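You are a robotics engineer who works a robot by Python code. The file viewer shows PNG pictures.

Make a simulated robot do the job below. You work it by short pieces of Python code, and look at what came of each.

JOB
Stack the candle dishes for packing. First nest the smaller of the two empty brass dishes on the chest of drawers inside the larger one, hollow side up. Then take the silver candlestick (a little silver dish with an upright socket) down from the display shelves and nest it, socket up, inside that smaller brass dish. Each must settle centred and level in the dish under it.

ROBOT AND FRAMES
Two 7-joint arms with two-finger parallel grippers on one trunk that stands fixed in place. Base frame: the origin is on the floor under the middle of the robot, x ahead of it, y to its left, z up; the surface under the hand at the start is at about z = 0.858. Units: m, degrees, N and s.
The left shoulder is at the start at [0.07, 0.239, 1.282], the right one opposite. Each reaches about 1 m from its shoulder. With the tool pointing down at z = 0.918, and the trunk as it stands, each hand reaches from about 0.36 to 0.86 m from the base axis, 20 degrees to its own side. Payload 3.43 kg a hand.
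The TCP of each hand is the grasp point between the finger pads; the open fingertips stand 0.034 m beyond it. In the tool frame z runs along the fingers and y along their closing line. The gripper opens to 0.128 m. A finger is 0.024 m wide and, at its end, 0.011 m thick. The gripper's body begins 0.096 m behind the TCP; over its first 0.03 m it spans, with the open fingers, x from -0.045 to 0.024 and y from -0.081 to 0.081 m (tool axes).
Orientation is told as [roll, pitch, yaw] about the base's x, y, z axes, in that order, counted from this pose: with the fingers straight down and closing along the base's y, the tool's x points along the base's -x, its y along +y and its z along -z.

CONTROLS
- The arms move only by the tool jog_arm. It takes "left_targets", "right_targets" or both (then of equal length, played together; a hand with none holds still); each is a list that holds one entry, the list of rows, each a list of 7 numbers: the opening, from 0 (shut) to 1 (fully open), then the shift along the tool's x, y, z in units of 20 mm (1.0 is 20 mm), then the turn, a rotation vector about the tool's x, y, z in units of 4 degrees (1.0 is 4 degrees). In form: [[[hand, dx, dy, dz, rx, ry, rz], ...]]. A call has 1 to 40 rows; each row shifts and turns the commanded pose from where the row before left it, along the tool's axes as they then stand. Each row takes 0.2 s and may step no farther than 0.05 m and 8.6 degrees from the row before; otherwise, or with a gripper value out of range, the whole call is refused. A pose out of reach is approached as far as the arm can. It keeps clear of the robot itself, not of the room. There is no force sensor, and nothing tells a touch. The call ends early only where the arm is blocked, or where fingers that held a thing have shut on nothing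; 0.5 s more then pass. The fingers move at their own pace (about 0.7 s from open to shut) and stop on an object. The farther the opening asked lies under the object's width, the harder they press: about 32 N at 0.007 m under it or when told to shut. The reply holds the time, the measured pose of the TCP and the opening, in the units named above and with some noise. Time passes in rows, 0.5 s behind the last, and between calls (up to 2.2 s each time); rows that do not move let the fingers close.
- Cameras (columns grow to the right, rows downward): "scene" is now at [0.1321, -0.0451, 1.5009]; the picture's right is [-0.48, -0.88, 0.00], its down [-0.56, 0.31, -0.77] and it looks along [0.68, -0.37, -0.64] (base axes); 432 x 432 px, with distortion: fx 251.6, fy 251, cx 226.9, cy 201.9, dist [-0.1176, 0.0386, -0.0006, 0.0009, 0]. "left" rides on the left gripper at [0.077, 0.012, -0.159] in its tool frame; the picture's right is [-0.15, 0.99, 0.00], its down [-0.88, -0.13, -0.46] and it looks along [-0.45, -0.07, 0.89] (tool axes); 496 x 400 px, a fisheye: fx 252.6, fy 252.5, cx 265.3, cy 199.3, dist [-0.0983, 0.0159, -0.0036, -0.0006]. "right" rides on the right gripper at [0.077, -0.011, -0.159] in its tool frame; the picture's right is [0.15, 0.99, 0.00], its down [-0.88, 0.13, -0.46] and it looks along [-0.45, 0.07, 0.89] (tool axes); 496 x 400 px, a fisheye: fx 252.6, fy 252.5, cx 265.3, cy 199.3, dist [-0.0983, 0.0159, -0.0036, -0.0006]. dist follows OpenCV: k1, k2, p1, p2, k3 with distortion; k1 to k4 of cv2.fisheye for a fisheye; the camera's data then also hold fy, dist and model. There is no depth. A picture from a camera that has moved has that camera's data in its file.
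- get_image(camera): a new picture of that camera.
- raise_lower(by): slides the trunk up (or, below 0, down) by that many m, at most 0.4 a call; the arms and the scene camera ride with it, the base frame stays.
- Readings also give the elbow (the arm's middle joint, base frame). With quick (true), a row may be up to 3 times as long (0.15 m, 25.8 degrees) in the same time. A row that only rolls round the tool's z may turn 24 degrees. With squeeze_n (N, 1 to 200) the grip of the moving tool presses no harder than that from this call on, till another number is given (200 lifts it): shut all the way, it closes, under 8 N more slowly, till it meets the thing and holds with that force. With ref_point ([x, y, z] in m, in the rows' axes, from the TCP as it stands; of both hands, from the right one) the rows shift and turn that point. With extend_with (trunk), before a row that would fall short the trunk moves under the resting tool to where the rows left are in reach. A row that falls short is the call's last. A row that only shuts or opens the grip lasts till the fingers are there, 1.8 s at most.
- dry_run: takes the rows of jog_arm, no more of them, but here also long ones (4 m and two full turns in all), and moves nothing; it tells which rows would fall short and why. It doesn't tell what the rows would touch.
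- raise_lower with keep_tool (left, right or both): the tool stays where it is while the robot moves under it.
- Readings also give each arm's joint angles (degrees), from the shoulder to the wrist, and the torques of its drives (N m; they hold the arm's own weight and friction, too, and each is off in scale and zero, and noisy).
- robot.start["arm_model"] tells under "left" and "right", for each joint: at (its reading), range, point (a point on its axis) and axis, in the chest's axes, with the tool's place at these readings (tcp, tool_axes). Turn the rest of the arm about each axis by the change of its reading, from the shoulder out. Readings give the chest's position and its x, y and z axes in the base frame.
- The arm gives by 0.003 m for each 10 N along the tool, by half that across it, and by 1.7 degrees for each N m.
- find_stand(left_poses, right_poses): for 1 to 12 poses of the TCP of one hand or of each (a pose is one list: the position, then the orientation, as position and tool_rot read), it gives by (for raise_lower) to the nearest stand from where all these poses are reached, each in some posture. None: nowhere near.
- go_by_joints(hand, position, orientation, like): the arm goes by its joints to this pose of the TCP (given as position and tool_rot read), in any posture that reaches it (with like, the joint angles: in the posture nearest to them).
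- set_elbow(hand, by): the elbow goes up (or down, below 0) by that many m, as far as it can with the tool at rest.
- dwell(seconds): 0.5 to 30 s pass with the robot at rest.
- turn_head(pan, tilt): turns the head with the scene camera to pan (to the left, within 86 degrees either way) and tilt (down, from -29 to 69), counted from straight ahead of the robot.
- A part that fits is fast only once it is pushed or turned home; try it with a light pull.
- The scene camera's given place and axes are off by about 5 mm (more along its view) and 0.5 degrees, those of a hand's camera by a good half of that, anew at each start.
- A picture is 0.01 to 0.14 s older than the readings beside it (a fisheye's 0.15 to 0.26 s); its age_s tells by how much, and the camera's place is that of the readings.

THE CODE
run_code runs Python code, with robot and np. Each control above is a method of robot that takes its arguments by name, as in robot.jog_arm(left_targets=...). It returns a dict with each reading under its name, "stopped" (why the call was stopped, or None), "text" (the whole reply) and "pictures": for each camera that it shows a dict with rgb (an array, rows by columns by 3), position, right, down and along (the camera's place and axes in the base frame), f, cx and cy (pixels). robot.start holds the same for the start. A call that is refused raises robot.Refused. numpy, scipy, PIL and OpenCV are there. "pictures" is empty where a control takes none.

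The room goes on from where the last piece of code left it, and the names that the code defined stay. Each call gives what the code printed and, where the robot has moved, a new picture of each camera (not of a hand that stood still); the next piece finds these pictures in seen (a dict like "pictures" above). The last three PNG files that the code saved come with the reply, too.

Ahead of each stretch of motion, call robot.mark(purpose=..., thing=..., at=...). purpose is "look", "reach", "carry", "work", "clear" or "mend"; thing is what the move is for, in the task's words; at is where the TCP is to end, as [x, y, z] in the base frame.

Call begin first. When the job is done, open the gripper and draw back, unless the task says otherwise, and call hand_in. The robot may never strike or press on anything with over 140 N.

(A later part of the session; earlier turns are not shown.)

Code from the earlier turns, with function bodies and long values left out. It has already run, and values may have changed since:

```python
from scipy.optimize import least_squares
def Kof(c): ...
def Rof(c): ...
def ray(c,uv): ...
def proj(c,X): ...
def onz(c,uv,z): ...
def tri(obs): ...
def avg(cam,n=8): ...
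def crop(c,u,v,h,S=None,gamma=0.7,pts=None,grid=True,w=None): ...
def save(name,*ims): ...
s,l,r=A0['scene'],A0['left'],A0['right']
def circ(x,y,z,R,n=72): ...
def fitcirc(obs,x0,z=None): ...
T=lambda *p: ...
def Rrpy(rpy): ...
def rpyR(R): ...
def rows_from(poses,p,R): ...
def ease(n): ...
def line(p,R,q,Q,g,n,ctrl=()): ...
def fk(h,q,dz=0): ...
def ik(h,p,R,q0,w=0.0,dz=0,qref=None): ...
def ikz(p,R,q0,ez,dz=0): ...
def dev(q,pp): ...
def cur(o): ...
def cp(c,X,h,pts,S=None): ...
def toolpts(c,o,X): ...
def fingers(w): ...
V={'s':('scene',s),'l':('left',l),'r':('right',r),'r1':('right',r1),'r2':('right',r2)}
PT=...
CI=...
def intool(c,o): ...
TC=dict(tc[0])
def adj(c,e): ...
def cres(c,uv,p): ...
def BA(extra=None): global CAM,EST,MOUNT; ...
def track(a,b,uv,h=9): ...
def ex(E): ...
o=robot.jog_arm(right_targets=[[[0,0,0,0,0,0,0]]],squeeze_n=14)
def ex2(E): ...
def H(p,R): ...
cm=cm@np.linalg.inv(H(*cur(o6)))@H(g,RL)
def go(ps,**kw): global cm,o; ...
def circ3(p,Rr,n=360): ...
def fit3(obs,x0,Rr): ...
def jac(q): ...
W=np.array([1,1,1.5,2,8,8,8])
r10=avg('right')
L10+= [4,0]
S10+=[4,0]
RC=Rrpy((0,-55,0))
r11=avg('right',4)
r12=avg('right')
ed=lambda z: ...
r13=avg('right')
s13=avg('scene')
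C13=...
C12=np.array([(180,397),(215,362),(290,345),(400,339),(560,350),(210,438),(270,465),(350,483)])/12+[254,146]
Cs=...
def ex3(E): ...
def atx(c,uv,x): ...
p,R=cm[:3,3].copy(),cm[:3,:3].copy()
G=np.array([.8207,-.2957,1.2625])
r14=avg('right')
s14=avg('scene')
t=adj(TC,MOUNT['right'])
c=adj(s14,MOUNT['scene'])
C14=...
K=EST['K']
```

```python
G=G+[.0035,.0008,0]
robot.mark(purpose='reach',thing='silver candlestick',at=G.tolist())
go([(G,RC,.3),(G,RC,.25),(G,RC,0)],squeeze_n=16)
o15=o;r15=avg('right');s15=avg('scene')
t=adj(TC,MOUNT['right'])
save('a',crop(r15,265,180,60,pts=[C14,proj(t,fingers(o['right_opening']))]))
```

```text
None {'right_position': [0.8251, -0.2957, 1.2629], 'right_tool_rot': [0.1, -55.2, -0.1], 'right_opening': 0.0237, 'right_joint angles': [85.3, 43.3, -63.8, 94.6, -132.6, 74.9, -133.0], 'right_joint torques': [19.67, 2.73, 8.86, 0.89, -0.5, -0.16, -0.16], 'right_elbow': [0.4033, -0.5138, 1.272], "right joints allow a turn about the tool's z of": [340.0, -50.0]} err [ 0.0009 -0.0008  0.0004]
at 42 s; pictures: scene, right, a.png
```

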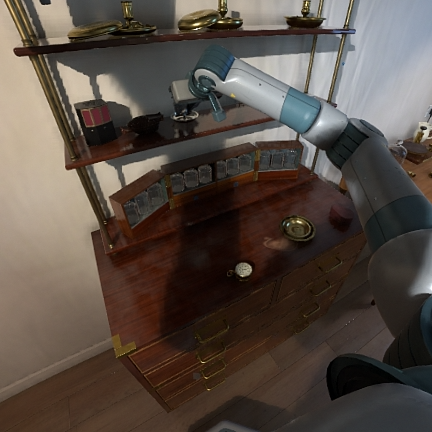

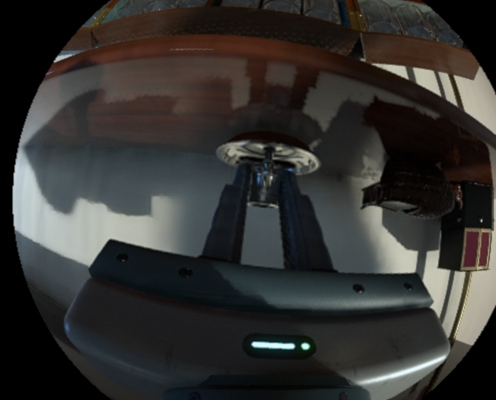

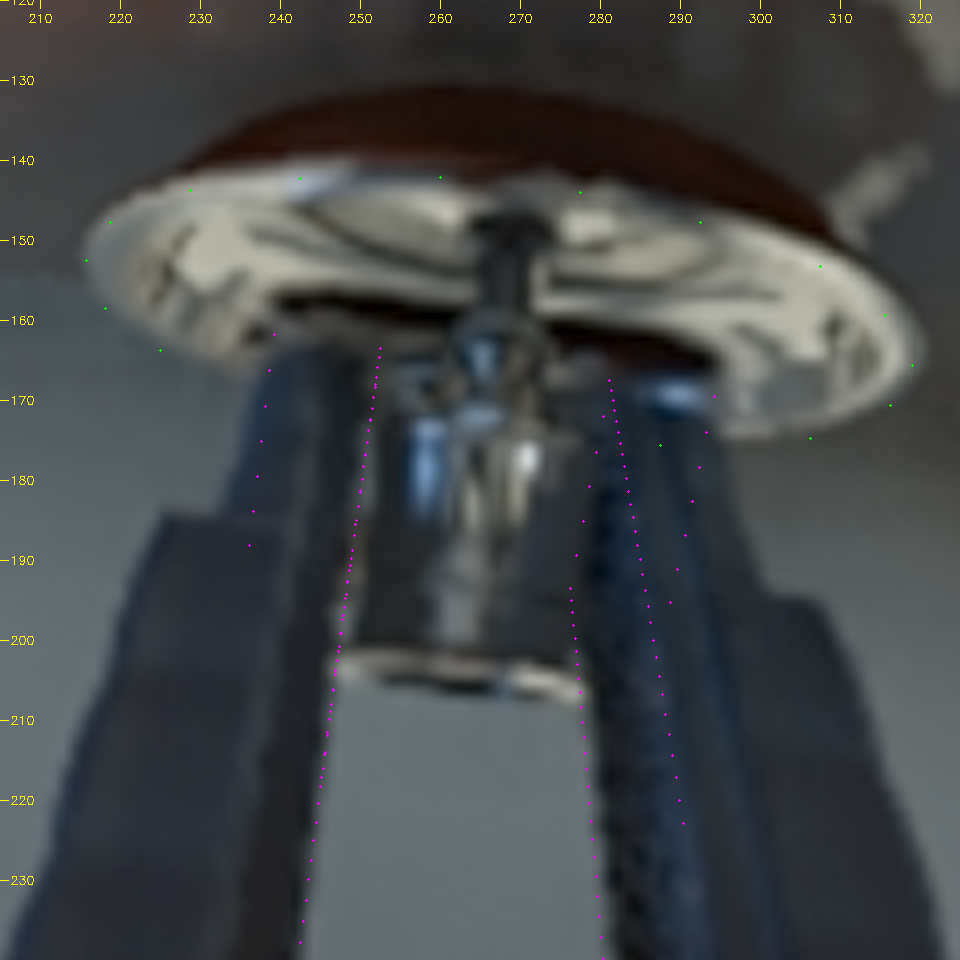

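```python
p,R=cm[:3,3].copy(),cm[:3,:3].copy()
pm,Rm=cur(o15);Kt=Rm.T@(np.array([K[0],pm[1],K[2]])-pm);print('rim centre in tool',Kt)
c=adj(r10,MOUNT['right']);Sn=fit3([(c,S10)],[.55,-.56,.876],.0471);print(Sn,fit3([(c,L10)],[.55,-.56,.876],.065))
def carry(yaw):
    RP=Rrpy((0,-55,yaw));g=np.array([.5442,-.5656,.883])-RP@Kt;hv=g+[0,0,.03]
    out=np.array([.64,-.30,1.28])
    a=[(p+[0,0,.004],R,0),(p+[-.002,0,.011],R,0),(p+[-.012,0,.017],R,0),(p+[-.032,0,.02],R,0),(p+[-.06,0,.021],R,0),(p+[-.092,0,.021],R,0),(p+[-.126,0,.021],R,0),(p+[-.16,-.001,.02],R,0)]
    b=line(a[-1][0],R,hv,RP,0,400,ctrl=[(.53,-.30,1.285),(.53,-.45,1.15),hv+[0,0,.1]])
    e=ease(400);n=22;u=np.arange(1,n+1)/n;u=.85*np.sin(u*np.pi/2)+.15*u
    b=[b[np.abs(e-x).argmin()] for x in u]
    return a+b,g,RP
for yaw in(8,0,-8,-15,-80,-90):
    ps,g,RP=carry(yaw)
    ps=ps+[(g-[0,0,.005],RP,0),(g+[0,0,.01]-.03*RP[:,2],RP,.4),(g+[0,0,.05]-.08*RP[:,2],RP,.4)]
    print(yaw,robot.dry_run(right_targets=[rows_from(ps,p,R)])['text'])
print(np.array([x[0] for x in carry(0)[0]]))
```

```text
rim centre in tool [ 0.0167 -0.      0.0337]
(array([ 0.5444, -0.5653,  0.8787]), array([2.3, 2. ]), np.float64(0.46)) (array([ 0.5451, -0.5641,  0.8792]), array([-1. ,  0.6]), np.float64(0.29))
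8 right hand would fall short: row 31 (row 31: joint 3, 5 at its end (1 is at the shoulder); short by 0.023 m and 0.0 degrees; another posture of the arm reaches the last pose; with extend_with the robot looks for a place from which the rows are in reach)
0 every row is in reach
-8 right hand would fall short: row 27, 28, 29, 30, 31, 32 (row 27: joint 3, 5 at its end (1 is at the shoulder); short by 0.013 m and 1.0 degrees; another posture of the arm reaches the last pose; with extend_with the robot looks for a place from which the rows are in reach)
-15 right hand would fall short: row 25, 26, 27, 28, 29, 30, 31, 32, 33 (row 25: joint 3, 5 at its end (1 is at the shoulder); short by 0.014 m and 1.0 degrees; another posture of the arm reaches the last pose; with extend_with the robot looks for a place from which the rows are in reach)
-80 every row is in reach
-90 every row is in reach
[[ 0.8242 -0.2949  1.2665]
 [ 0.8222 -0.2949  1.2735]
 [ 0.8122 -0.2949  1.2795]
 [ 0.7922 -0.2949  1.2825]
 [ 0.7642 -0.2949  1.2835]
 [ 0.7322 -0.2949  1.2835]
 [ 0.6982 -0.2949  1.2835]
 [ 0.6642 -0.2959  1.2825]
 [ 0.6312 -0.3008  1.2796]
 [ 0.6025 -0.314   1.269 ]
 [ 0.5807 -0.3331  1.2527]
 [ 0.5651 -0.3551  1.2331]
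 [ 0.5541 -0.3779  1.2123]
 [ 0.5464 -0.3998  1.1918]
 [ 0.5408 -0.4211  1.1712]
 [ 0.5366 -0.4423  1.1498]
 [ 0.5336 -0.462   1.1293]
 [ 0.5314 -0.4796  1.1098]
 [ 0.5298 -0.4962  1.0904]
 [ 0.5287 -0.5115  1.0711]
 [ 0.5278 -0.5252  1.0521]
 [ 0.5273 -0.5362  1.0349]
 [ 0.5269 -0.5455  1.0185]
 [ 0.5266 -0.5528  1.0029]
 [ 0.5264 -0.5579  0.9895]
 [ 0.5263 -0.5617  0.9766]
 [ 0.5262 -0.5639  0.9661]
 [ 0.5262 -0.565   0.9574]
 [ 0.5262 -0.5655  0.9506]
 [ 0.5262 -0.5656  0.946 ]]
at 42 s; pictures: scene
```

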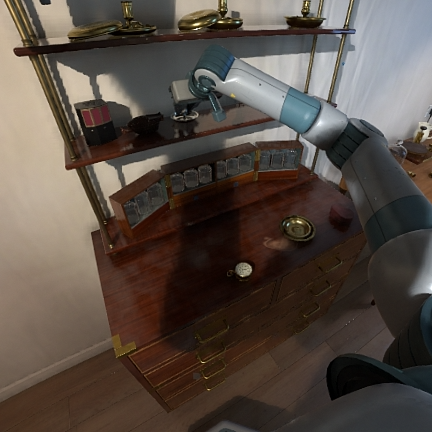

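```python
robot.mark(purpose='carry',thing='silver candlestick',at=[.541,-.547,.916])
ps=[(p+np.array(d),R,0) for d in [[0,0,.004],[-.002,0,.011],[-.012,0,.017],[-.032,0,.02],[-.06,0,.021],[-.092,0,.021],[-.126,0,.021],[-.158,-.001,.02],[-.184,-.005,.018],[-.202,-.012,.014],[-.212,-.019,.009],[-.216,-.022,.007]]]
go(ps)
o16=o;r16=avg('right');s16=avg('scene',12);l16=avg('left',12)
pm,Rm=cur(o16);Kw=pm+Rm@Kt;print(Kw)
C15=np.array([(80,252),(105,208),(190,172),(300,160),(440,158),(580,175),(700,203),(830,248),(900,305),(926,355),(900,402),(830,428),(740,438),(240,372),(160,340),(100,295)])/8+[205,120]
save('a',crop(r16,265,180,60,pts=[C15]))
ims=[]
for im,k in[(s16,'scene'),(l16,'left')]:
    c=adj(im,MOUNT[k]);u=proj(c,Kw+[0,0,.012]);print(u)
    ims.append(crop(c,*u,26,16,pts=[proj(c,circ(*Kw,K[3])),proj(c,circ(*(Kw+[0,0,.0358]),.0125,24)),toolpts(c,o,fingers(.0245))]))
save('b',*ims)
```

```text
None {'right_position': [0.609, -0.3181, 1.2697], 'right_tool_rot': [0.2, -55.0, -0.1], 'right_opening': 0.0237, 'right_joint angles': [84.8, 62.4, -58.5, 133.6, -124.5, 89.3, -116.2], 'right_joint torques': [14.04, 2.89, 8.63, -1.21, -1.13, -0.46, -0.15], 'right_elbow': [0.2958, -0.6062, 1.2779], "right joints allow a turn about the tool's z of": [310.0, -60.0]} err [ 0.0008 -0.0012  0.0002]
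[ 0.627  -0.318   1.2367]
[224.5387 133.1697]
[113.4901 171.8291]
at 45 s; pictures: scene, right, a.png, b.png
```

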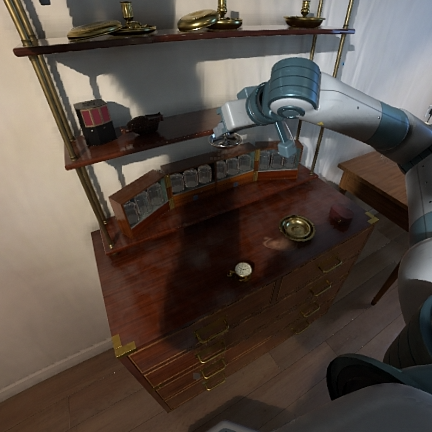

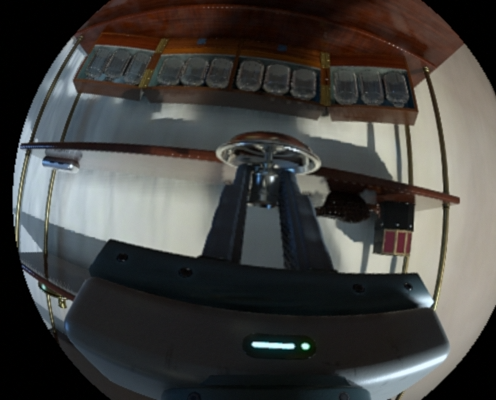

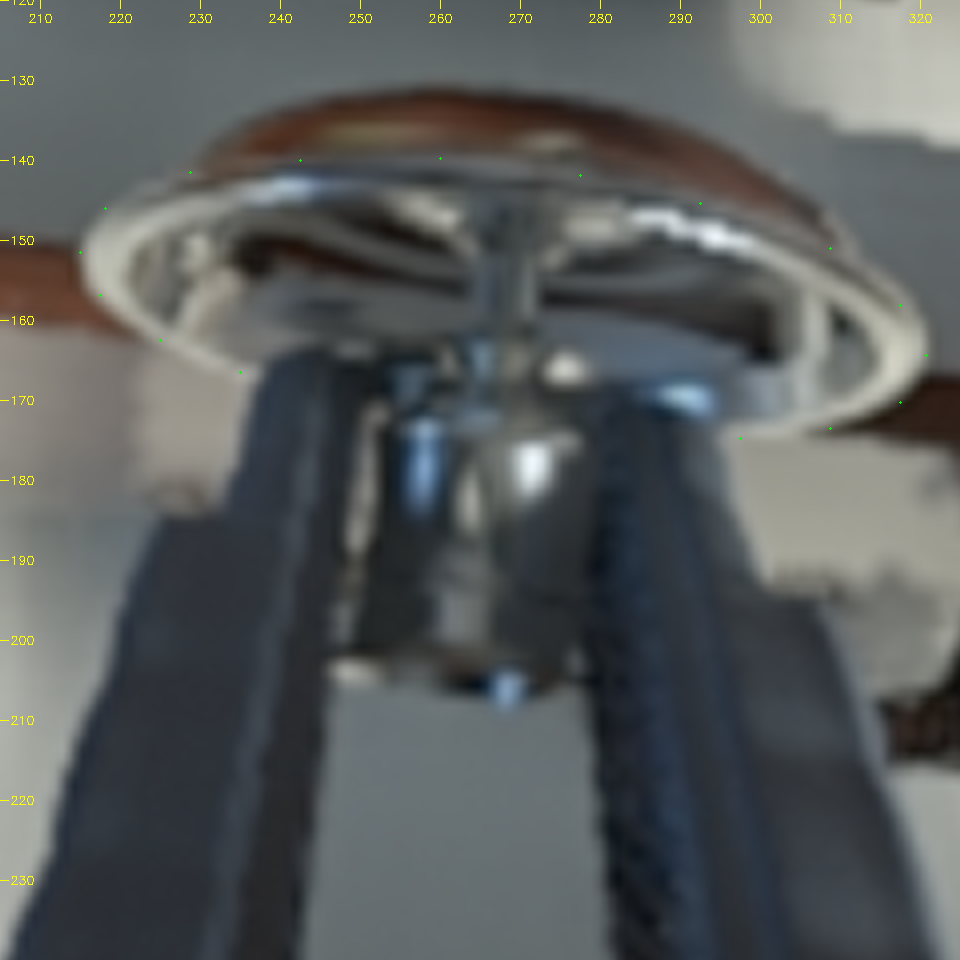

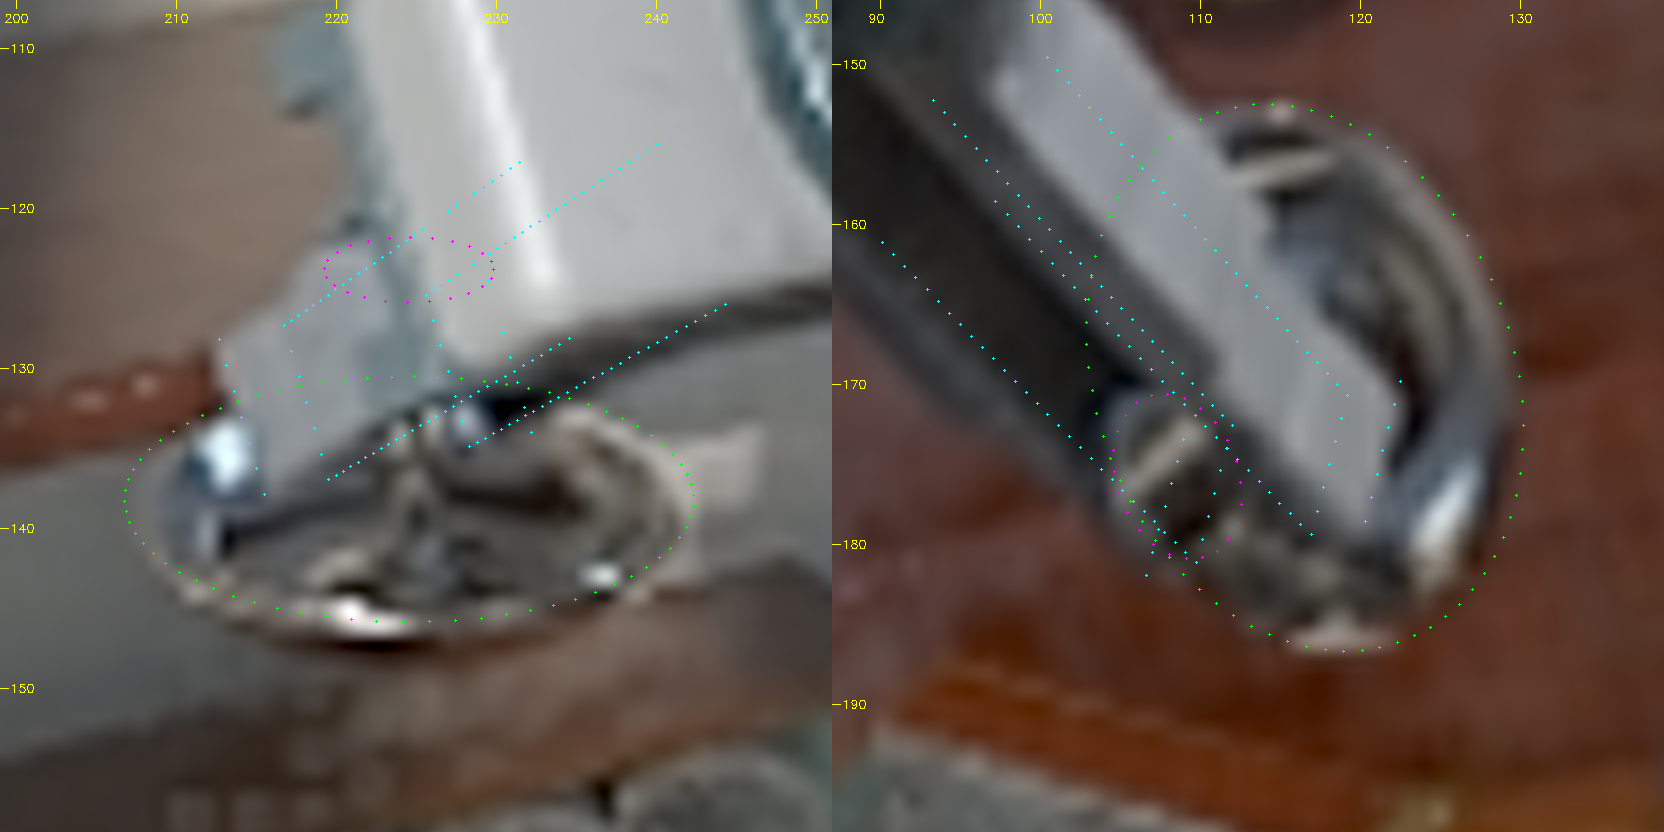

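```python
p,R=cm[:3,3].copy(),cm[:3,:3].copy()
RP=Rrpy((0,-55,-80));g=np.array([.5446,-.5650,.883])-RP@Kt;hv=g+[0,0,.03]
ps=line(p,R,hv,RP,0,22,ctrl=[(.55,-.37,1.23),(.54,-.48,1.12),hv+[0,0,.1]])
ex_=[(g-[0,0,.005],RP,0),(g+[0,0,.01]-.03*RP[:,2],RP,.4),(g+[0,0,.05]-.08*RP[:,2],RP,.4)]
d=robot.dry_run(right_targets=[rows_from(ps+ex_,p,R)])['text'];print(d)
if d.startswith('every'):
    robot.mark(purpose='carry',thing='silver candlestick',at=g.tolist())
    go(ps)
    o17=o;r17=avg('right');s17=avg('scene',10);l17=avg('left',10)
    pm,Rm=cur(o);Kw=pm+Rm@Kt;print(Kw)
    SS=[.5444,-.5653,.8787,.0471];LL=[.5451,-.5641,.8785,.065]
    c=adj(r17,MOUNT['right'])
    save('a',crop(c,270,140,60,8,w=95,pts=[proj(c,circ(*SS)),proj(c,circ(*LL)),C15]))
    ims=[]
    for im,k in[(s17,'scene'),(l17,'left')]:
        c=adj(im,MOUNT[k]);u=proj(c,Kw)
        ims.append(crop(c,*u,26,16,pts=[proj(c,circ(*SS)),proj(c,circ(*LL)),proj(c,circ(*Kw,K[3]))]))
    save('b',*ims)
```

```text
every row is in reach
None {'right_position': [0.54, -0.5471, 0.9464], 'right_tool_rot': [0.0, -54.7, -79.9], 'right_opening': 0.0237, 'right_joint angles': [71.7, 60.5, -98.1, 111.6, -146.6, 111.1, -46.2], 'right_joint torques': [15.14, 7.21, 8.54, 2.23, -0.97, 0.82, -0.12], 'right_elbow': [0.2969, -0.5976, 1.2007], "right joints allow a turn about the tool's z of": [220.0, -140.0]} err [-0.0015  0.0001  0.0004]
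[ 0.5431 -0.5647  0.9133]
at 50 s; pictures: scene, right, a.png, b.png
```

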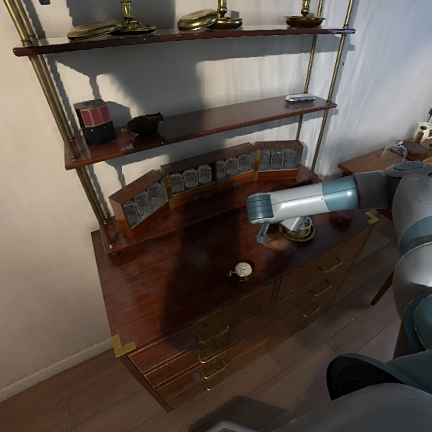

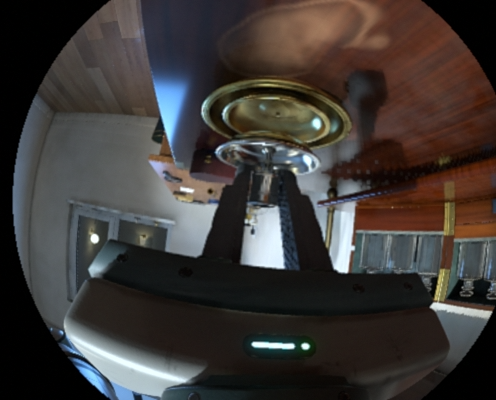

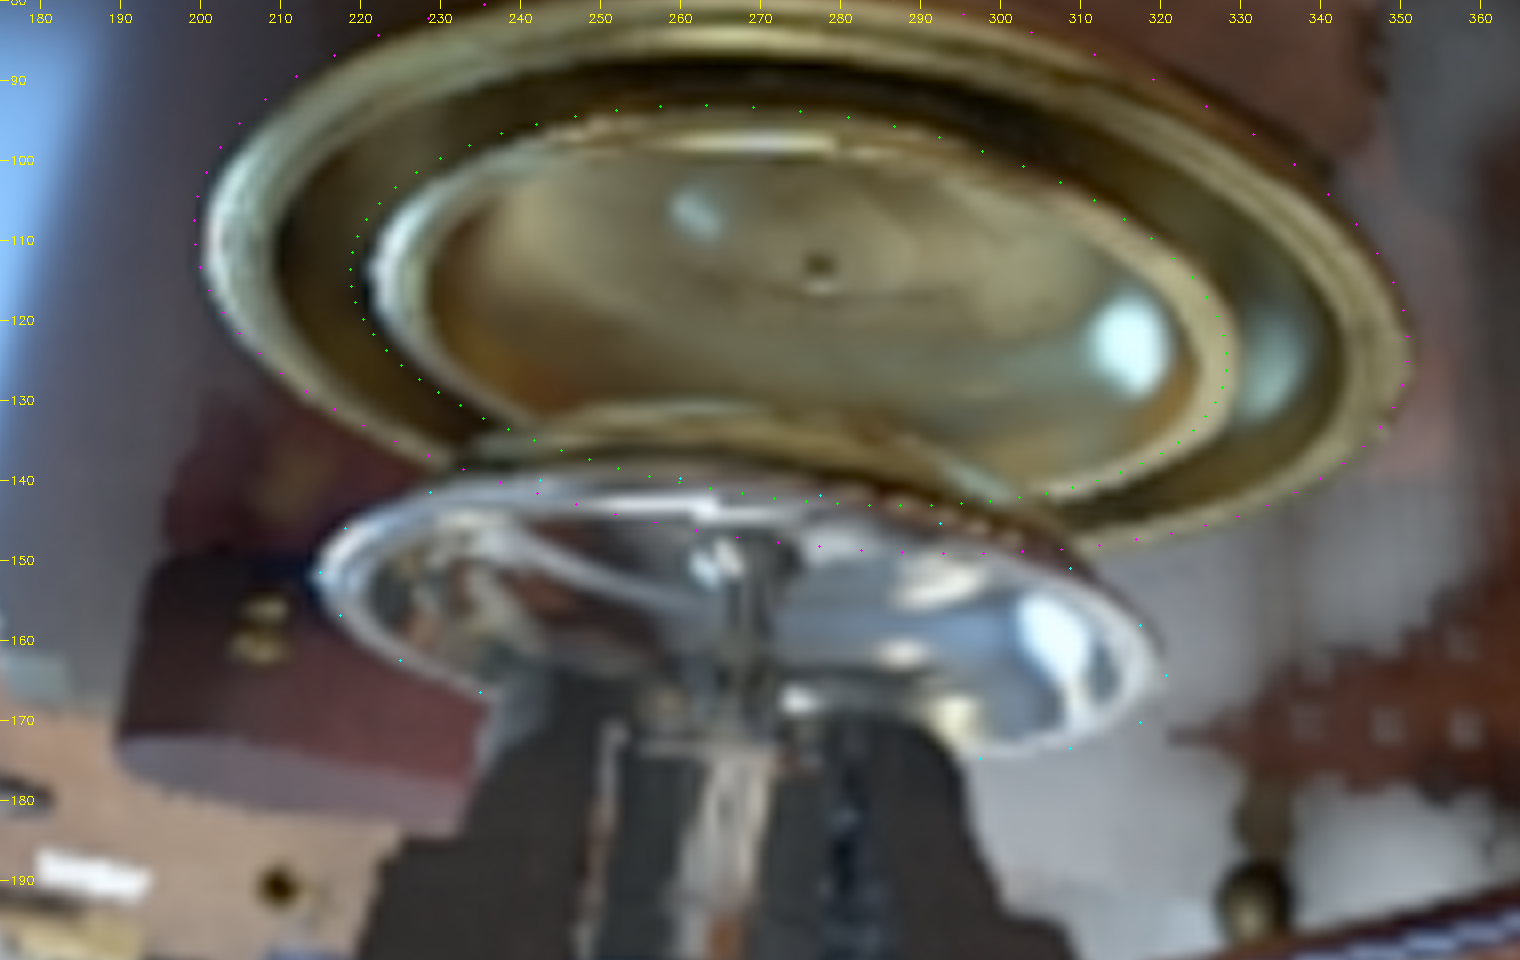

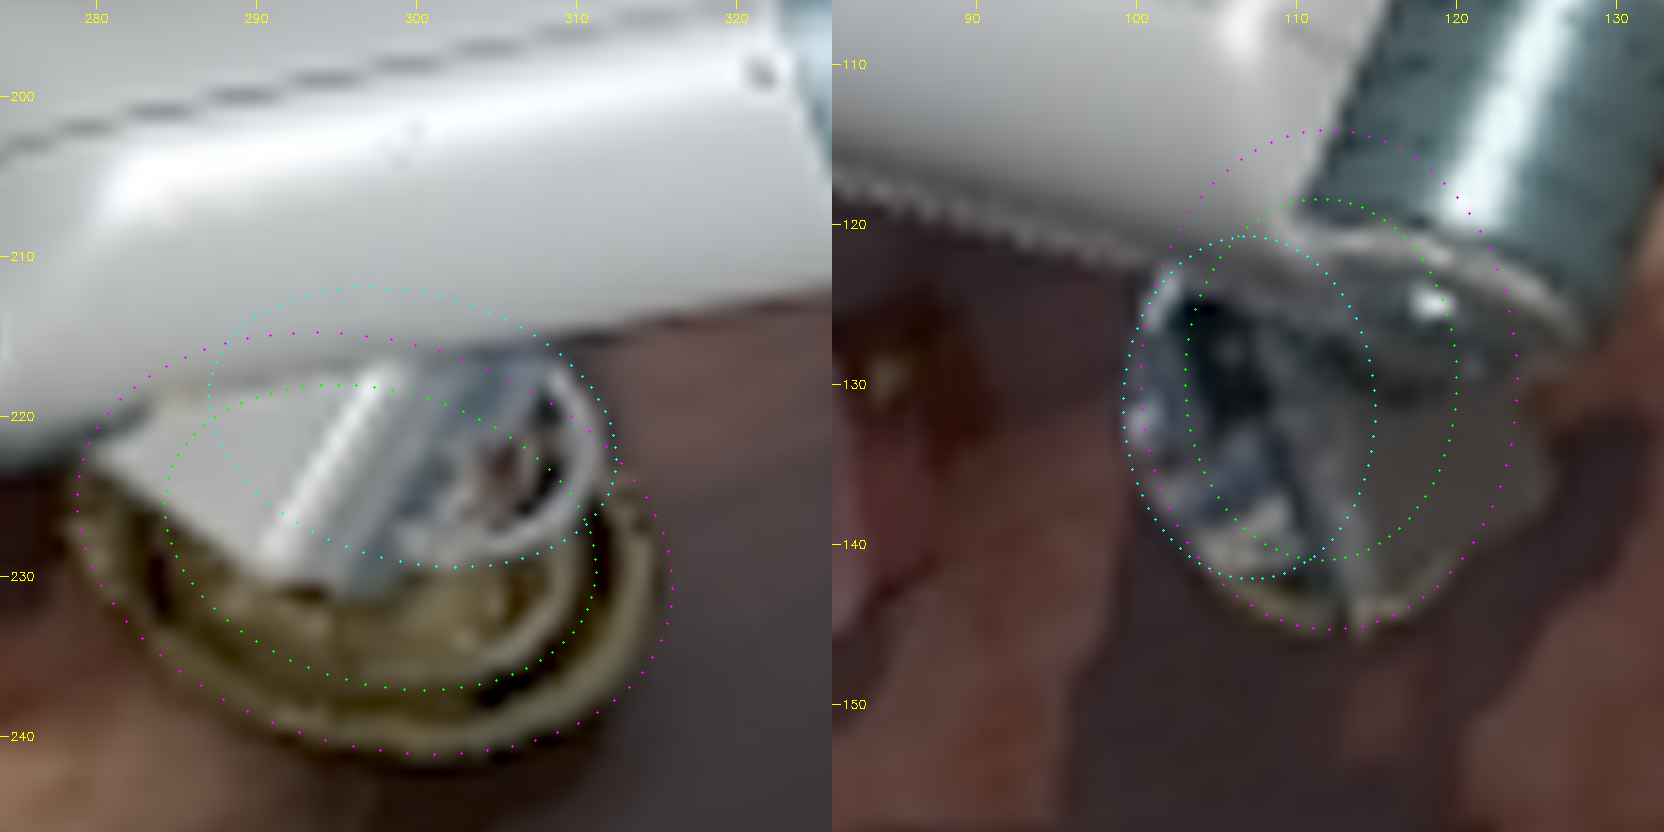

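```python
for k,cam,im in[('r10','right',r10),('r11','right',r11),('r17','right',r17),('s17','scene',s17),('l17','left',l17)]: V[k]=(cam,im)
for k in ['A','B','C','W','midFL','topFL']: PT[k]['s17']=track(s,s17,PT[k]['s'])
for k in ['A','B','C','midFL']: PT[k]['l17']=track(l,l17,PT[k]['l'])
L11=np.array([(243,620),(262,470),(322,345),(420,245),(520,178),(630,140),(750,127),(870,145),(980,195),(1070,275),(1135,385),(1166,520),(1152,650),(1100,775),(1020,872),(930,940),(850,980),(500,985),(400,932),(315,850),(260,740)])/7+[215,90]
S11=np.array([(373,620),(385,515),(435,408),(515,335),(610,292),(740,270),(850,282),(945,338),(1015,430),(1048,540),(1040,660),(995,765),(920,838),(830,878),(470,835),(410,770),(382,700)])/7+[215,90]
L17=np.array([(201,245),(225,165),(290,95),(400,35),(1050,48),(1180,100),(1300,175),(1385,265),(1413,355),(1385,435),(1300,495),(1200,528),(1110,547),(420,462),(300,395),(230,322)])/8+[175,80]
S17=np.array([(370,268),(398,205),(470,155),(580,120),(720,108),(860,122),(1000,163),(1120,220),(1205,290),(1240,370),(1215,435),(1140,480),(1060,497),(500,425),(420,362)])/8+[175,80]
K17=np.array([(313,575),(345,528),(430,492),(540,478),(680,474),(830,494),(960,530),(1080,576),(1140,622),(1160,670),(1135,715),(1070,745),(990,757),(480,690),(400,655),(340,615)])/8+[175,80]
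Ls17=np.array([(68,510),(105,600),(190,680),(300,735),(430,757),(540,740),(620,675),(658,580),(640,500)])/16+[274,194]
Ss17=np.array([(585,570),(570,625),(520,668),(430,690),(320,675),(220,620),(170,550)])/16+[274,194]
Ks17=np.array([(565,372),(598,420),(608,470),(585,520),(530,552),(450,565)])/16+[274,194]
Kl17=(np.array([(1165,265),(1135,320),(1123,400),(1140,480),(1185,545),(1245,580)])-[832,0])/16+[81,106]
CI['L2']=(LL,dict(r10=L10,r11=L11,r17=L17,s17=Ls17));CI['S3']=(SS,dict(r10=S10,r11=S11,r17=S17,s17=Ss17));CI['K2']=([*Kw,.0433],dict(r17=K17,s17=Ks17,l17=Kl17))
PT['Sc3']=dict(r10=np.array((739,585))/7+[215,100],r11=np.array((710,593))/7+[215,90],r17=np.array((820,267))/8+[175,80])
def ex4(E): return np.r_[ex3(E),(E['L2'][2]-E['L'][2])/.0003,(E['L2'][3]-E['L'][3])/.0001,(E['S3'][3]-E['S'][3])/.0002,(E['K2'][3]-E['K'][3])/.0003,(E['Sc3'][:2]-E['S3'][:2])/.0005]
BA(ex4)
for v in['r10','r11','r17']: print(CAM[v]['position']-adj(V[v][1],MOUNT['right'])['position'])
for k in['L2','S3','K2']: print(k,fit3([(CAM[v],np.array(u)) for v,u in CI[k][1].items()],EST[k][:3],EST[k][3]))
```

```text
rms 0.7329774400080743 {'scene': array([-0.0001,  0.001 , -0.0058, -0.001 ,  0.0088, -0.0001]), 'left': array([ 0.0028,  0.0008, -0.0017, -0.003 ,  0.0042, -0.0037]), 'right': array([-0.0004, -0.0015, -0.0032, -0.0004,  0.0033, -0.0035])}
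A [0.4502 0.0713 0.8561] [0.0005 0.0006 0.0008]
B [0.4492 0.0402 0.8561] [0.0005 0.0006 0.0009]
C [0.4851 0.0708 0.8562] [0.0005 0.0006 0.0009]
D [0.4857 0.0898 0.8562] [0.0006 0.0007 0.0009]
W [ 0.4853 -0.3013  0.8856] [0.0005 0.0005 0.0007]
Sc [ 0.6069 -0.0586  0.8628] [0.0006 0.0006 0.0011]
FR [ 0.4328 -0.8978  0.8535] [0.0018 0.0044 0.0048]
BL [0.9032 0.0873 0.8535] [0.0039 0.0015 0.0048]
midFL [0.7339 0.0487 1.2101] [0.0011 0.0008 0.0009]
midFR [ 0.7285 -0.8417  1.2147] [0.0024 0.0033 0.0022]
topFL [0.7323 0.0491 1.4518] [0.0013 0.0009 0.0008]
Sc2 [ 0.5818 -0.122   0.8628] [0.0005 0.0004 0.0011]
A2 [ 0.4499 -0.8733  0.8562] [0.0009 0.0015 0.0009]
B2 [ 0.4492 -0.8419  0.8562] [0.0009 0.0014 0.0009]
C2 [ 0.4853 -0.8734  0.8562] [0.0009 0.0016 0.0009]
Kt [ 0.8427 -0.2963  1.2661] [0.0016 0.0004 0.0005]
Sc3 [ 0.5464 -0.5654  0.8685] [0.0004 0.0005 0.0006]
S [ 0.6069 -0.0583  0.872   0.0472] [0.0005 0.0005 0.0008 0.0001]
L [ 0.551  -0.5522  0.8791  0.0651] [0.0005 0.0005 0.0005 0.0002]
S2 [ 0.5817 -0.122   0.872   0.0471] [0.0004 0.0004 0.0008 0.0002]
K [ 0.8427 -0.2961  1.2303  0.0432] [0.0016 0.0004 0.0006 0.0003]
L2 [ 0.5458 -0.5642  0.8793  0.0651] [0.0004 0.0004 0.0005 0.0002]
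S3 [ 0.5456 -0.5651  0.8791  0.0473] [0.0004 0.0004 0.0005 0.0001]
K2 [ 0.5432 -0.5651  0.9136  0.0431] [0.0005 0.0013 0.0006 0.0003]
[0.0004 0.     0.0006]
[-0.0002 -0.0002 -0.0011]
[-0.0002  0.0003  0.0001]
L2 (array([ 0.5458, -0.5642,  0.8795]), array([-0.4,  0.4]), np.float64(0.46))
S3 (array([ 0.5456, -0.5651,  0.8789]), array([ 0.6, -0.3]), np.float64(0.57))
K2 (array([ 0.5432, -0.5653,  0.9135]), array([-0.1, -0.3]), np.float64(0.28))
at 50 s; pictures: none, as the robot has not moved
```

```python
p,R=cm[:3,3].copy(),cm[:3,:3].copy();g=p+[.0026,.0002,-.0295]
robot.mark(purpose='carry',thing='silver candlestick',at=g.tolist())
go(line(p,R,g,R,0,8,ctrl=[g+[0,0,.022],g+[0,0,.015]]))
def fz(o,o0):
    J=jac(o['right_joint angles'])[:,2];dt=np.array(o['right_joint torques'])-np.array(o0['right_joint torques'])
    return -(J*W)@(dt*W)/((J*W)@(J*W))
print('fz',fz(o,o17))
o18=o;r18=avg('right')
t=adj(TC,MOUNT['right']);c=adj(r18,MOUNT['right'])
save('a',crop(c,268,150,50,8,w=95,pts=[proj(c,circ(*EST['S3'])),proj(c,circ(*EST['L2'])),K17]))
```

```text
None {'right_position': [0.544, -0.5461, 0.917], 'right_tool_rot': [-0.1, -54.6, -79.9], 'right_opening': 0.0237, 'right_joint angles': [78.5, 57.5, -111.7, 108.7, -143.2, 105.3, -39.2], 'right_joint torques': [15.67, 4.24, 7.95, 1.5, -0.94, 0.8, -0.11], 'right_elbow': [0.3189, -0.5833, 1.2184], "right joints allow a turn about the tool's z of": [230.0, -140.0]} err [-0.0001  0.0009  0.0005]
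fz 0.22125499787776712
at 52 s; pictures: scene, right, a.png
```

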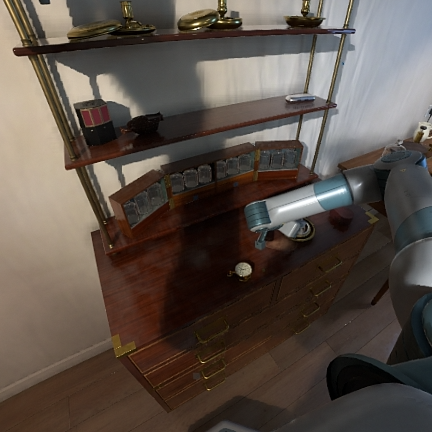

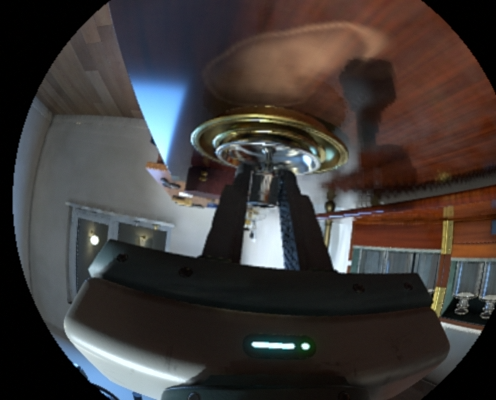

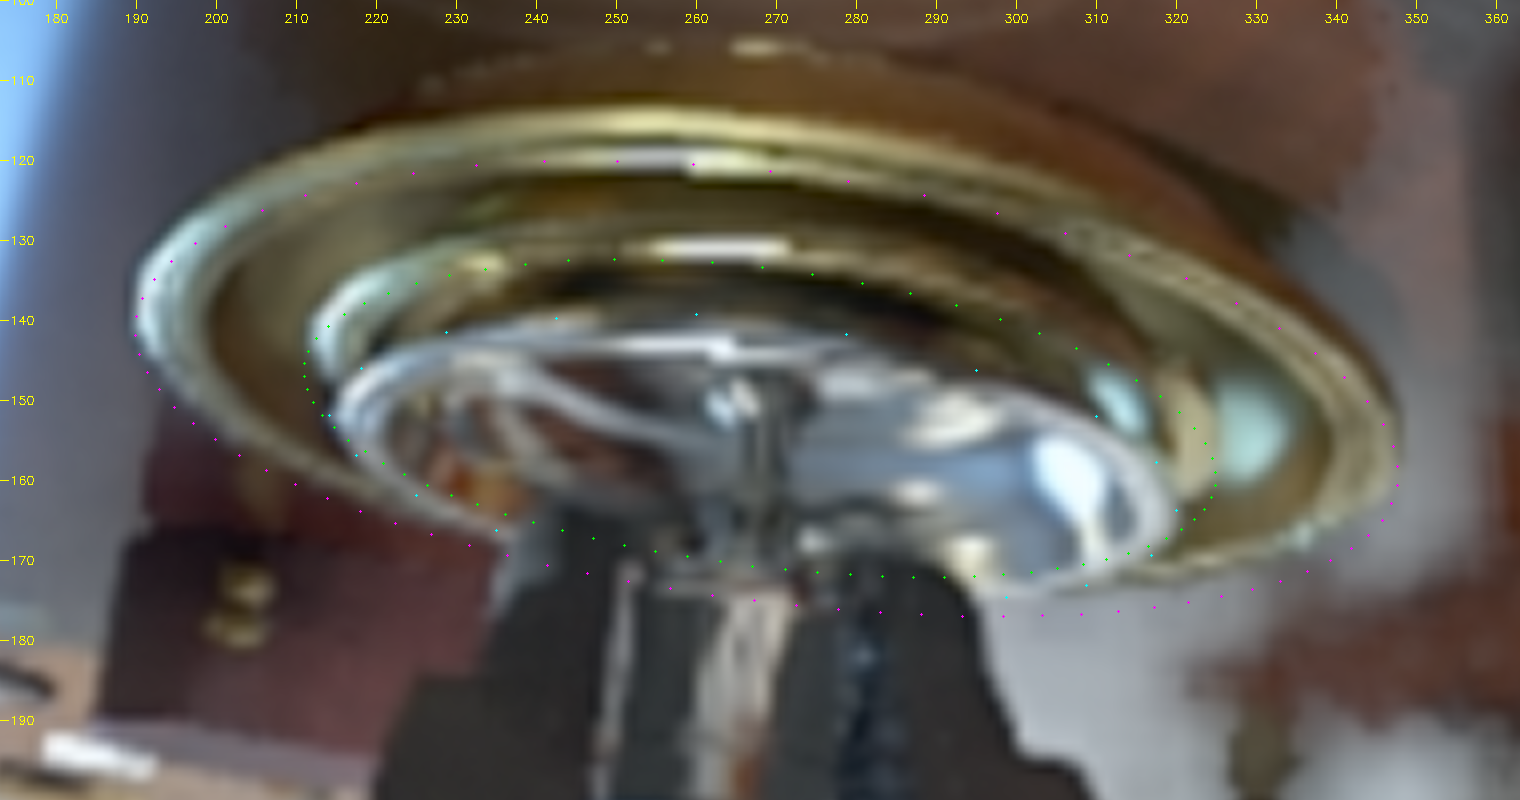

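```python
L18=np.array([(132,305),(160,245),(240,185),(350,140),(500,113),(660,104),(820,118),(980,155),(1140,208),(1280,285),(1370,365),(1405,445),(1375,510),(1290,553),(1160,580),(370,500),(270,455),(165,375)])/8+[173,100]
S18=np.array([(308,335),(335,287),(420,248),(540,222),(700,215),(860,238),(1000,280),(1130,335),(1200,400),(1218,460),(1195,510),(325,385)])/8+[173,100]
def lev(t):
    d=dict(t);d['position']=RC@t['position']
    for k in('right','down','along'): d[k]=RC@t[k]
    return d
tl=lev(t)
def fitlev(c,uv,Rr,x0):
    q=least_squares(lambda x:cres(c,uv,[*(x/1000),Rr]),np.array(x0)*1000);return q.x/1000,np.sqrt(np.mean(q.fun**2)).round(2)
for nm,uv,Rr in[('K',K17,.0431),('S17',S17,.047),('L17',L17,.0651),('S18',S18,.047),('L18',L18,.0651)]:
    print(nm,fitlev(tl,uv,Rr,[.018,0,-.045]))
for im,oo in[(r16,o16),(r17,o17),(r18,o18)]:
    print(im['position'],im['along'],intool(im,oo)['position'],intool(im,oo)['along'])
s18=avg('scene',10);l18=avg('left',10)
ims=[]
for im,k in[(s18,'scene'),(l18,'left')]:
    c=adj(im,MOUNT[k]);u=proj(c,EST['S3'][:3])
    ims.append(crop(c,*u,24,16,pts=[proj(c,circ(*EST['S3'])),proj(c,circ(*EST['L2'])),proj(c,circ(*EST['S3'][:2],.886,K[3]))]))
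save('b',*ims)
```

```text
K (array([ 0.0166, -0.0007, -0.0327]), np.float64(0.42))
S17 (array([ 0.0171,  0.002 , -0.067 ]), np.float64(0.55))
L17 (array([ 0.0168,  0.0018, -0.0671]), np.float64(0.43))
S18 (array([ 0.0167, -0.0007, -0.0397]), np.float64(0.65))
L18 (array([ 0.0158, -0.0007, -0.0395]), np.float64(0.91))
[ 0.4352 -0.3294  1.2976] [ 0.9875  0.0681 -0.1416] [ 0.0768 -0.0111 -0.1584] [-0.4503  0.0667  0.8903]
[ 0.5    -0.3788  0.9753] [ 0.2363 -0.9606 -0.1466] [ 0.0762 -0.0099 -0.1577] [-0.4508  0.0642  0.8904]
[ 0.5016 -0.3754  0.9456] [ 0.2368 -0.9603 -0.1472] [ 0.0783 -0.0121 -0.1596] [-0.4517  0.0663  0.8896]
at 52 s; pictures: b.png
```

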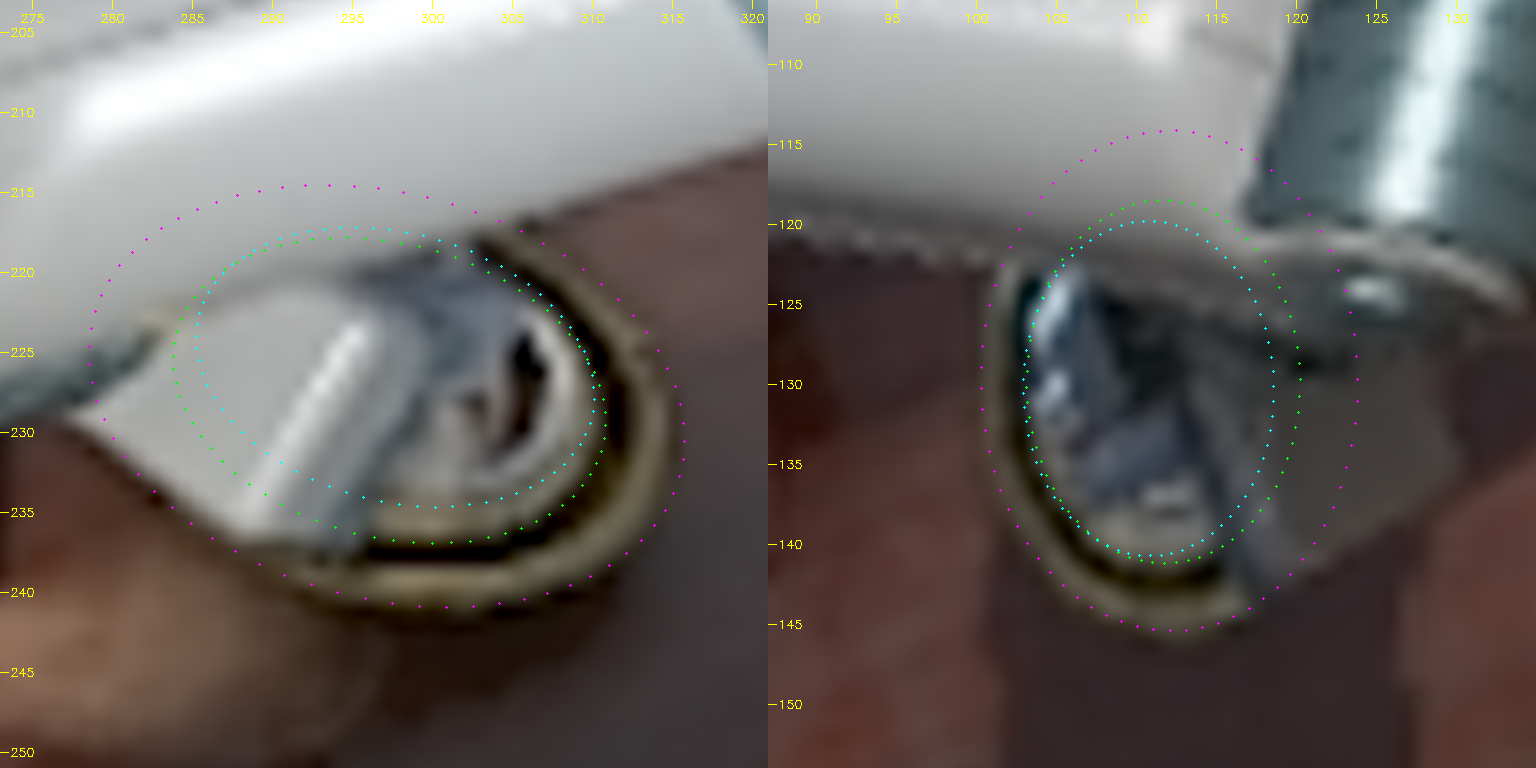

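```python
robot.mark(purpose='carry',thing='silver candlestick',at=(cm[:3,3]-[0,0,.0045]).tolist())
for d in(.0035,.0015,.0015):
    p,R=cm[:3,3].copy(),cm[:3,:3].copy()
    go(line(p,R,p-[0,0,d],R,0,2 if d>.002 else 1));f=fz(o,o18);print('fz',f)
    if f>1.2: break
o19=o;r19=avg('right')
save('a',crop(r19,268,150,50,8,w=95,pts=[S18,L18,K17]))
```

```text
None {'right_position': [0.5432, -0.5474, 0.9146], 'right_tool_rot': [0.0, -54.6, -79.9], 'right_opening': 0.0237, 'right_joint angles': [78.2, 57.4, -111.8, 108.4, -143.4, 105.0, -39.0], 'right_joint torques': [15.25, 4.03, 7.73, 2.19, -0.7, 0.75, -0.08], 'right_elbow': [0.3163, -0.5824, 1.2183], "right joints allow a turn about the tool's z of": [230.0, -140.0]} err [-0.0009 -0.0004  0.0016]
fz 1.0062647890541006
None {'right_position': [0.5432, -0.5474, 0.9145], 'right_tool_rot': [0.0, -54.6, -79.9], 'right_opening': 0.0237, 'right_joint angles': [78.1, 57.4, -111.8, 108.3, -143.4, 105.0, -39.1], 'right_joint torques': [14.62, 4.28, 7.57, 1.39, -0.55, 0.4, -0.14], 'right_elbow': [0.3163, -0.5824, 1.2183], "right joints allow a turn about the tool's z of": [230.0, -150.0]} err [-0.0009 -0.0004  0.003 ]
fz 2.789020424447343
at 53 s; pictures: scene, right, a.png
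```

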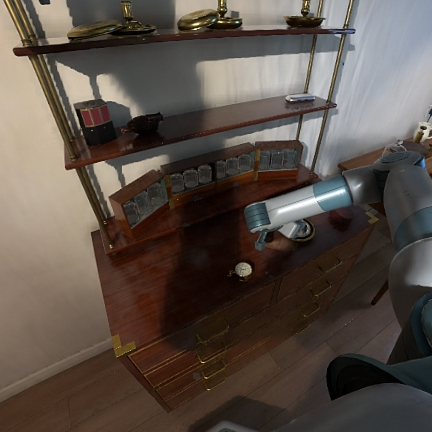

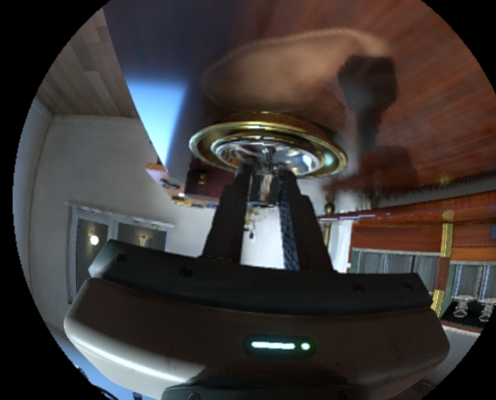

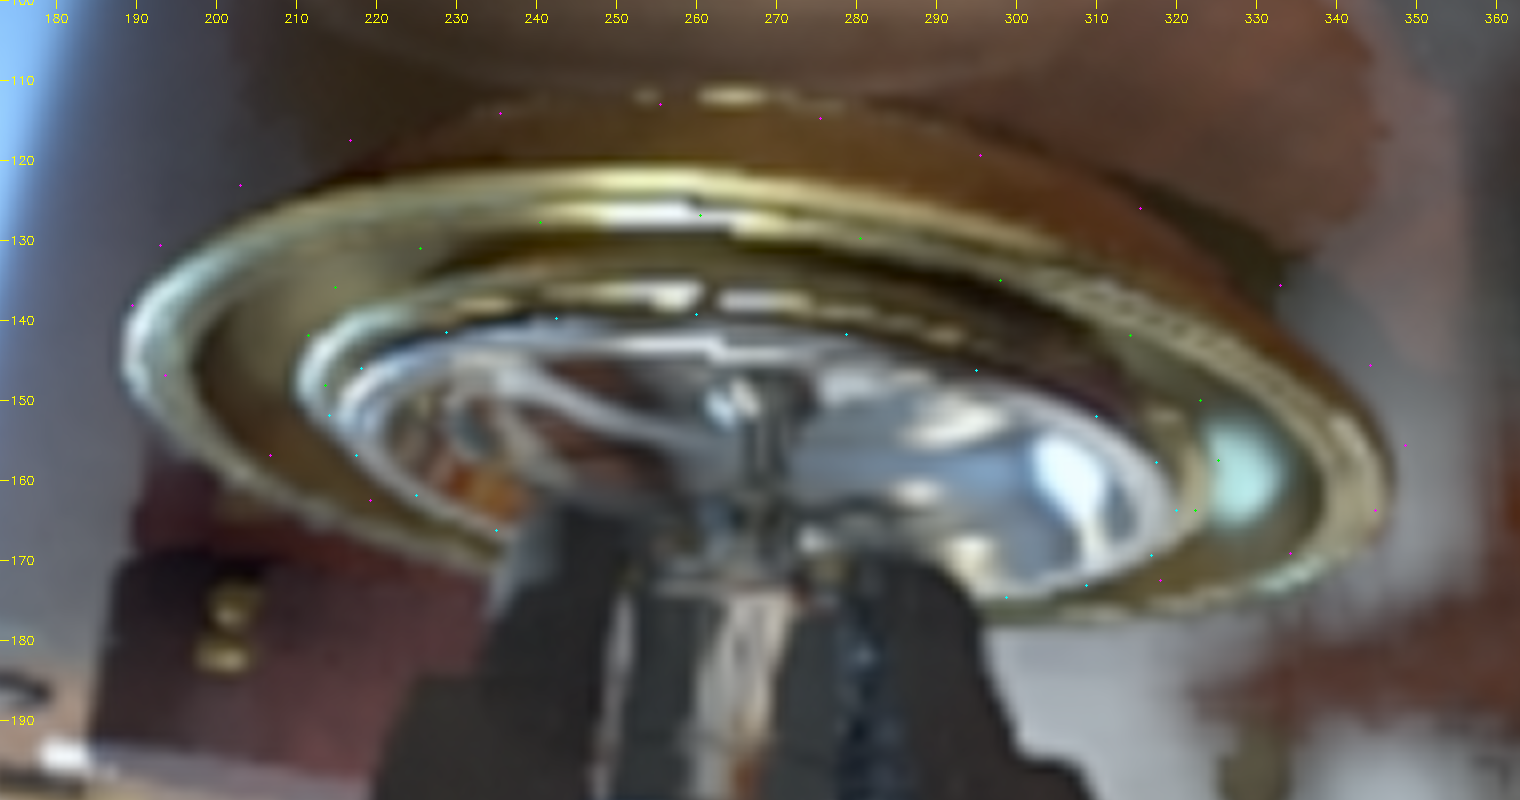

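```python
p,R=cm[:3,3].copy(),cm[:3,:3].copy();a=p+[0,0,.002]
e=np.array([.55,-.50,1.08])
ps=[(a,R,0),(a,R,.29),(a,R,.29)]+line(a,R,e,R,.29,12,ctrl=[a+[0,.02,.03]])
ps=[(x[0],x[1],.29 if 0<i<8 else x[2] if i==0 else .6) for i,x in enumerate(ps)]
d=robot.dry_run(right_targets=[rows_from(ps,p,R)])['text'];print(d)
if d.startswith('every'):
    robot.mark(purpose='clear',thing='silver candlestick',at=e.tolist())
    go(ps)
    r20=avg('right');s20=avg('scene',10);l20=avg('left',10)
    c=adj(r20,MOUNT['right']);u=proj(c,EST['S3'][:3]);print(u)
    save('a',crop(c,u[0],u[1]+5,50,9,w=70))
    ims=[]
    for im,k in[(s20,'scene'),(l20,'left')]:
        c=adj(im,MOUNT[k]);u=proj(c,EST['S3'][:3])
        ims.append(crop(c,*u,24,16,pts=[proj(c,circ(*EST['S3'])),proj(c,circ(*EST['L2'])),proj(c,circ(*EST['S3'][:2],.9177,.0125,24))]))
    save('b',*ims)
```

```text
every row is in reach
None {'right_position': [0.5491, -0.5008, 1.0802], 'right_tool_rot': [-0.1, -54.5, -79.6], 'right_opening': 0.0767, 'right_joint angles': [104.8, 54.9, -120.4, 119.1, -124.8, 113.9, -39.2], 'right_joint torques': [16.73, -3.77, 8.45, 0.25, -0.64, 0.83, -0.17], 'right_elbow': [0.3381, -0.5723, 1.3378], "right joints allow a turn about the tool's z of": [210.0, -140.0]} err [-0.0009 -0.0008  0.0002]
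[268.6045  49.5113]
at 57 s; pictures: scene, right, a.png, b.png
```

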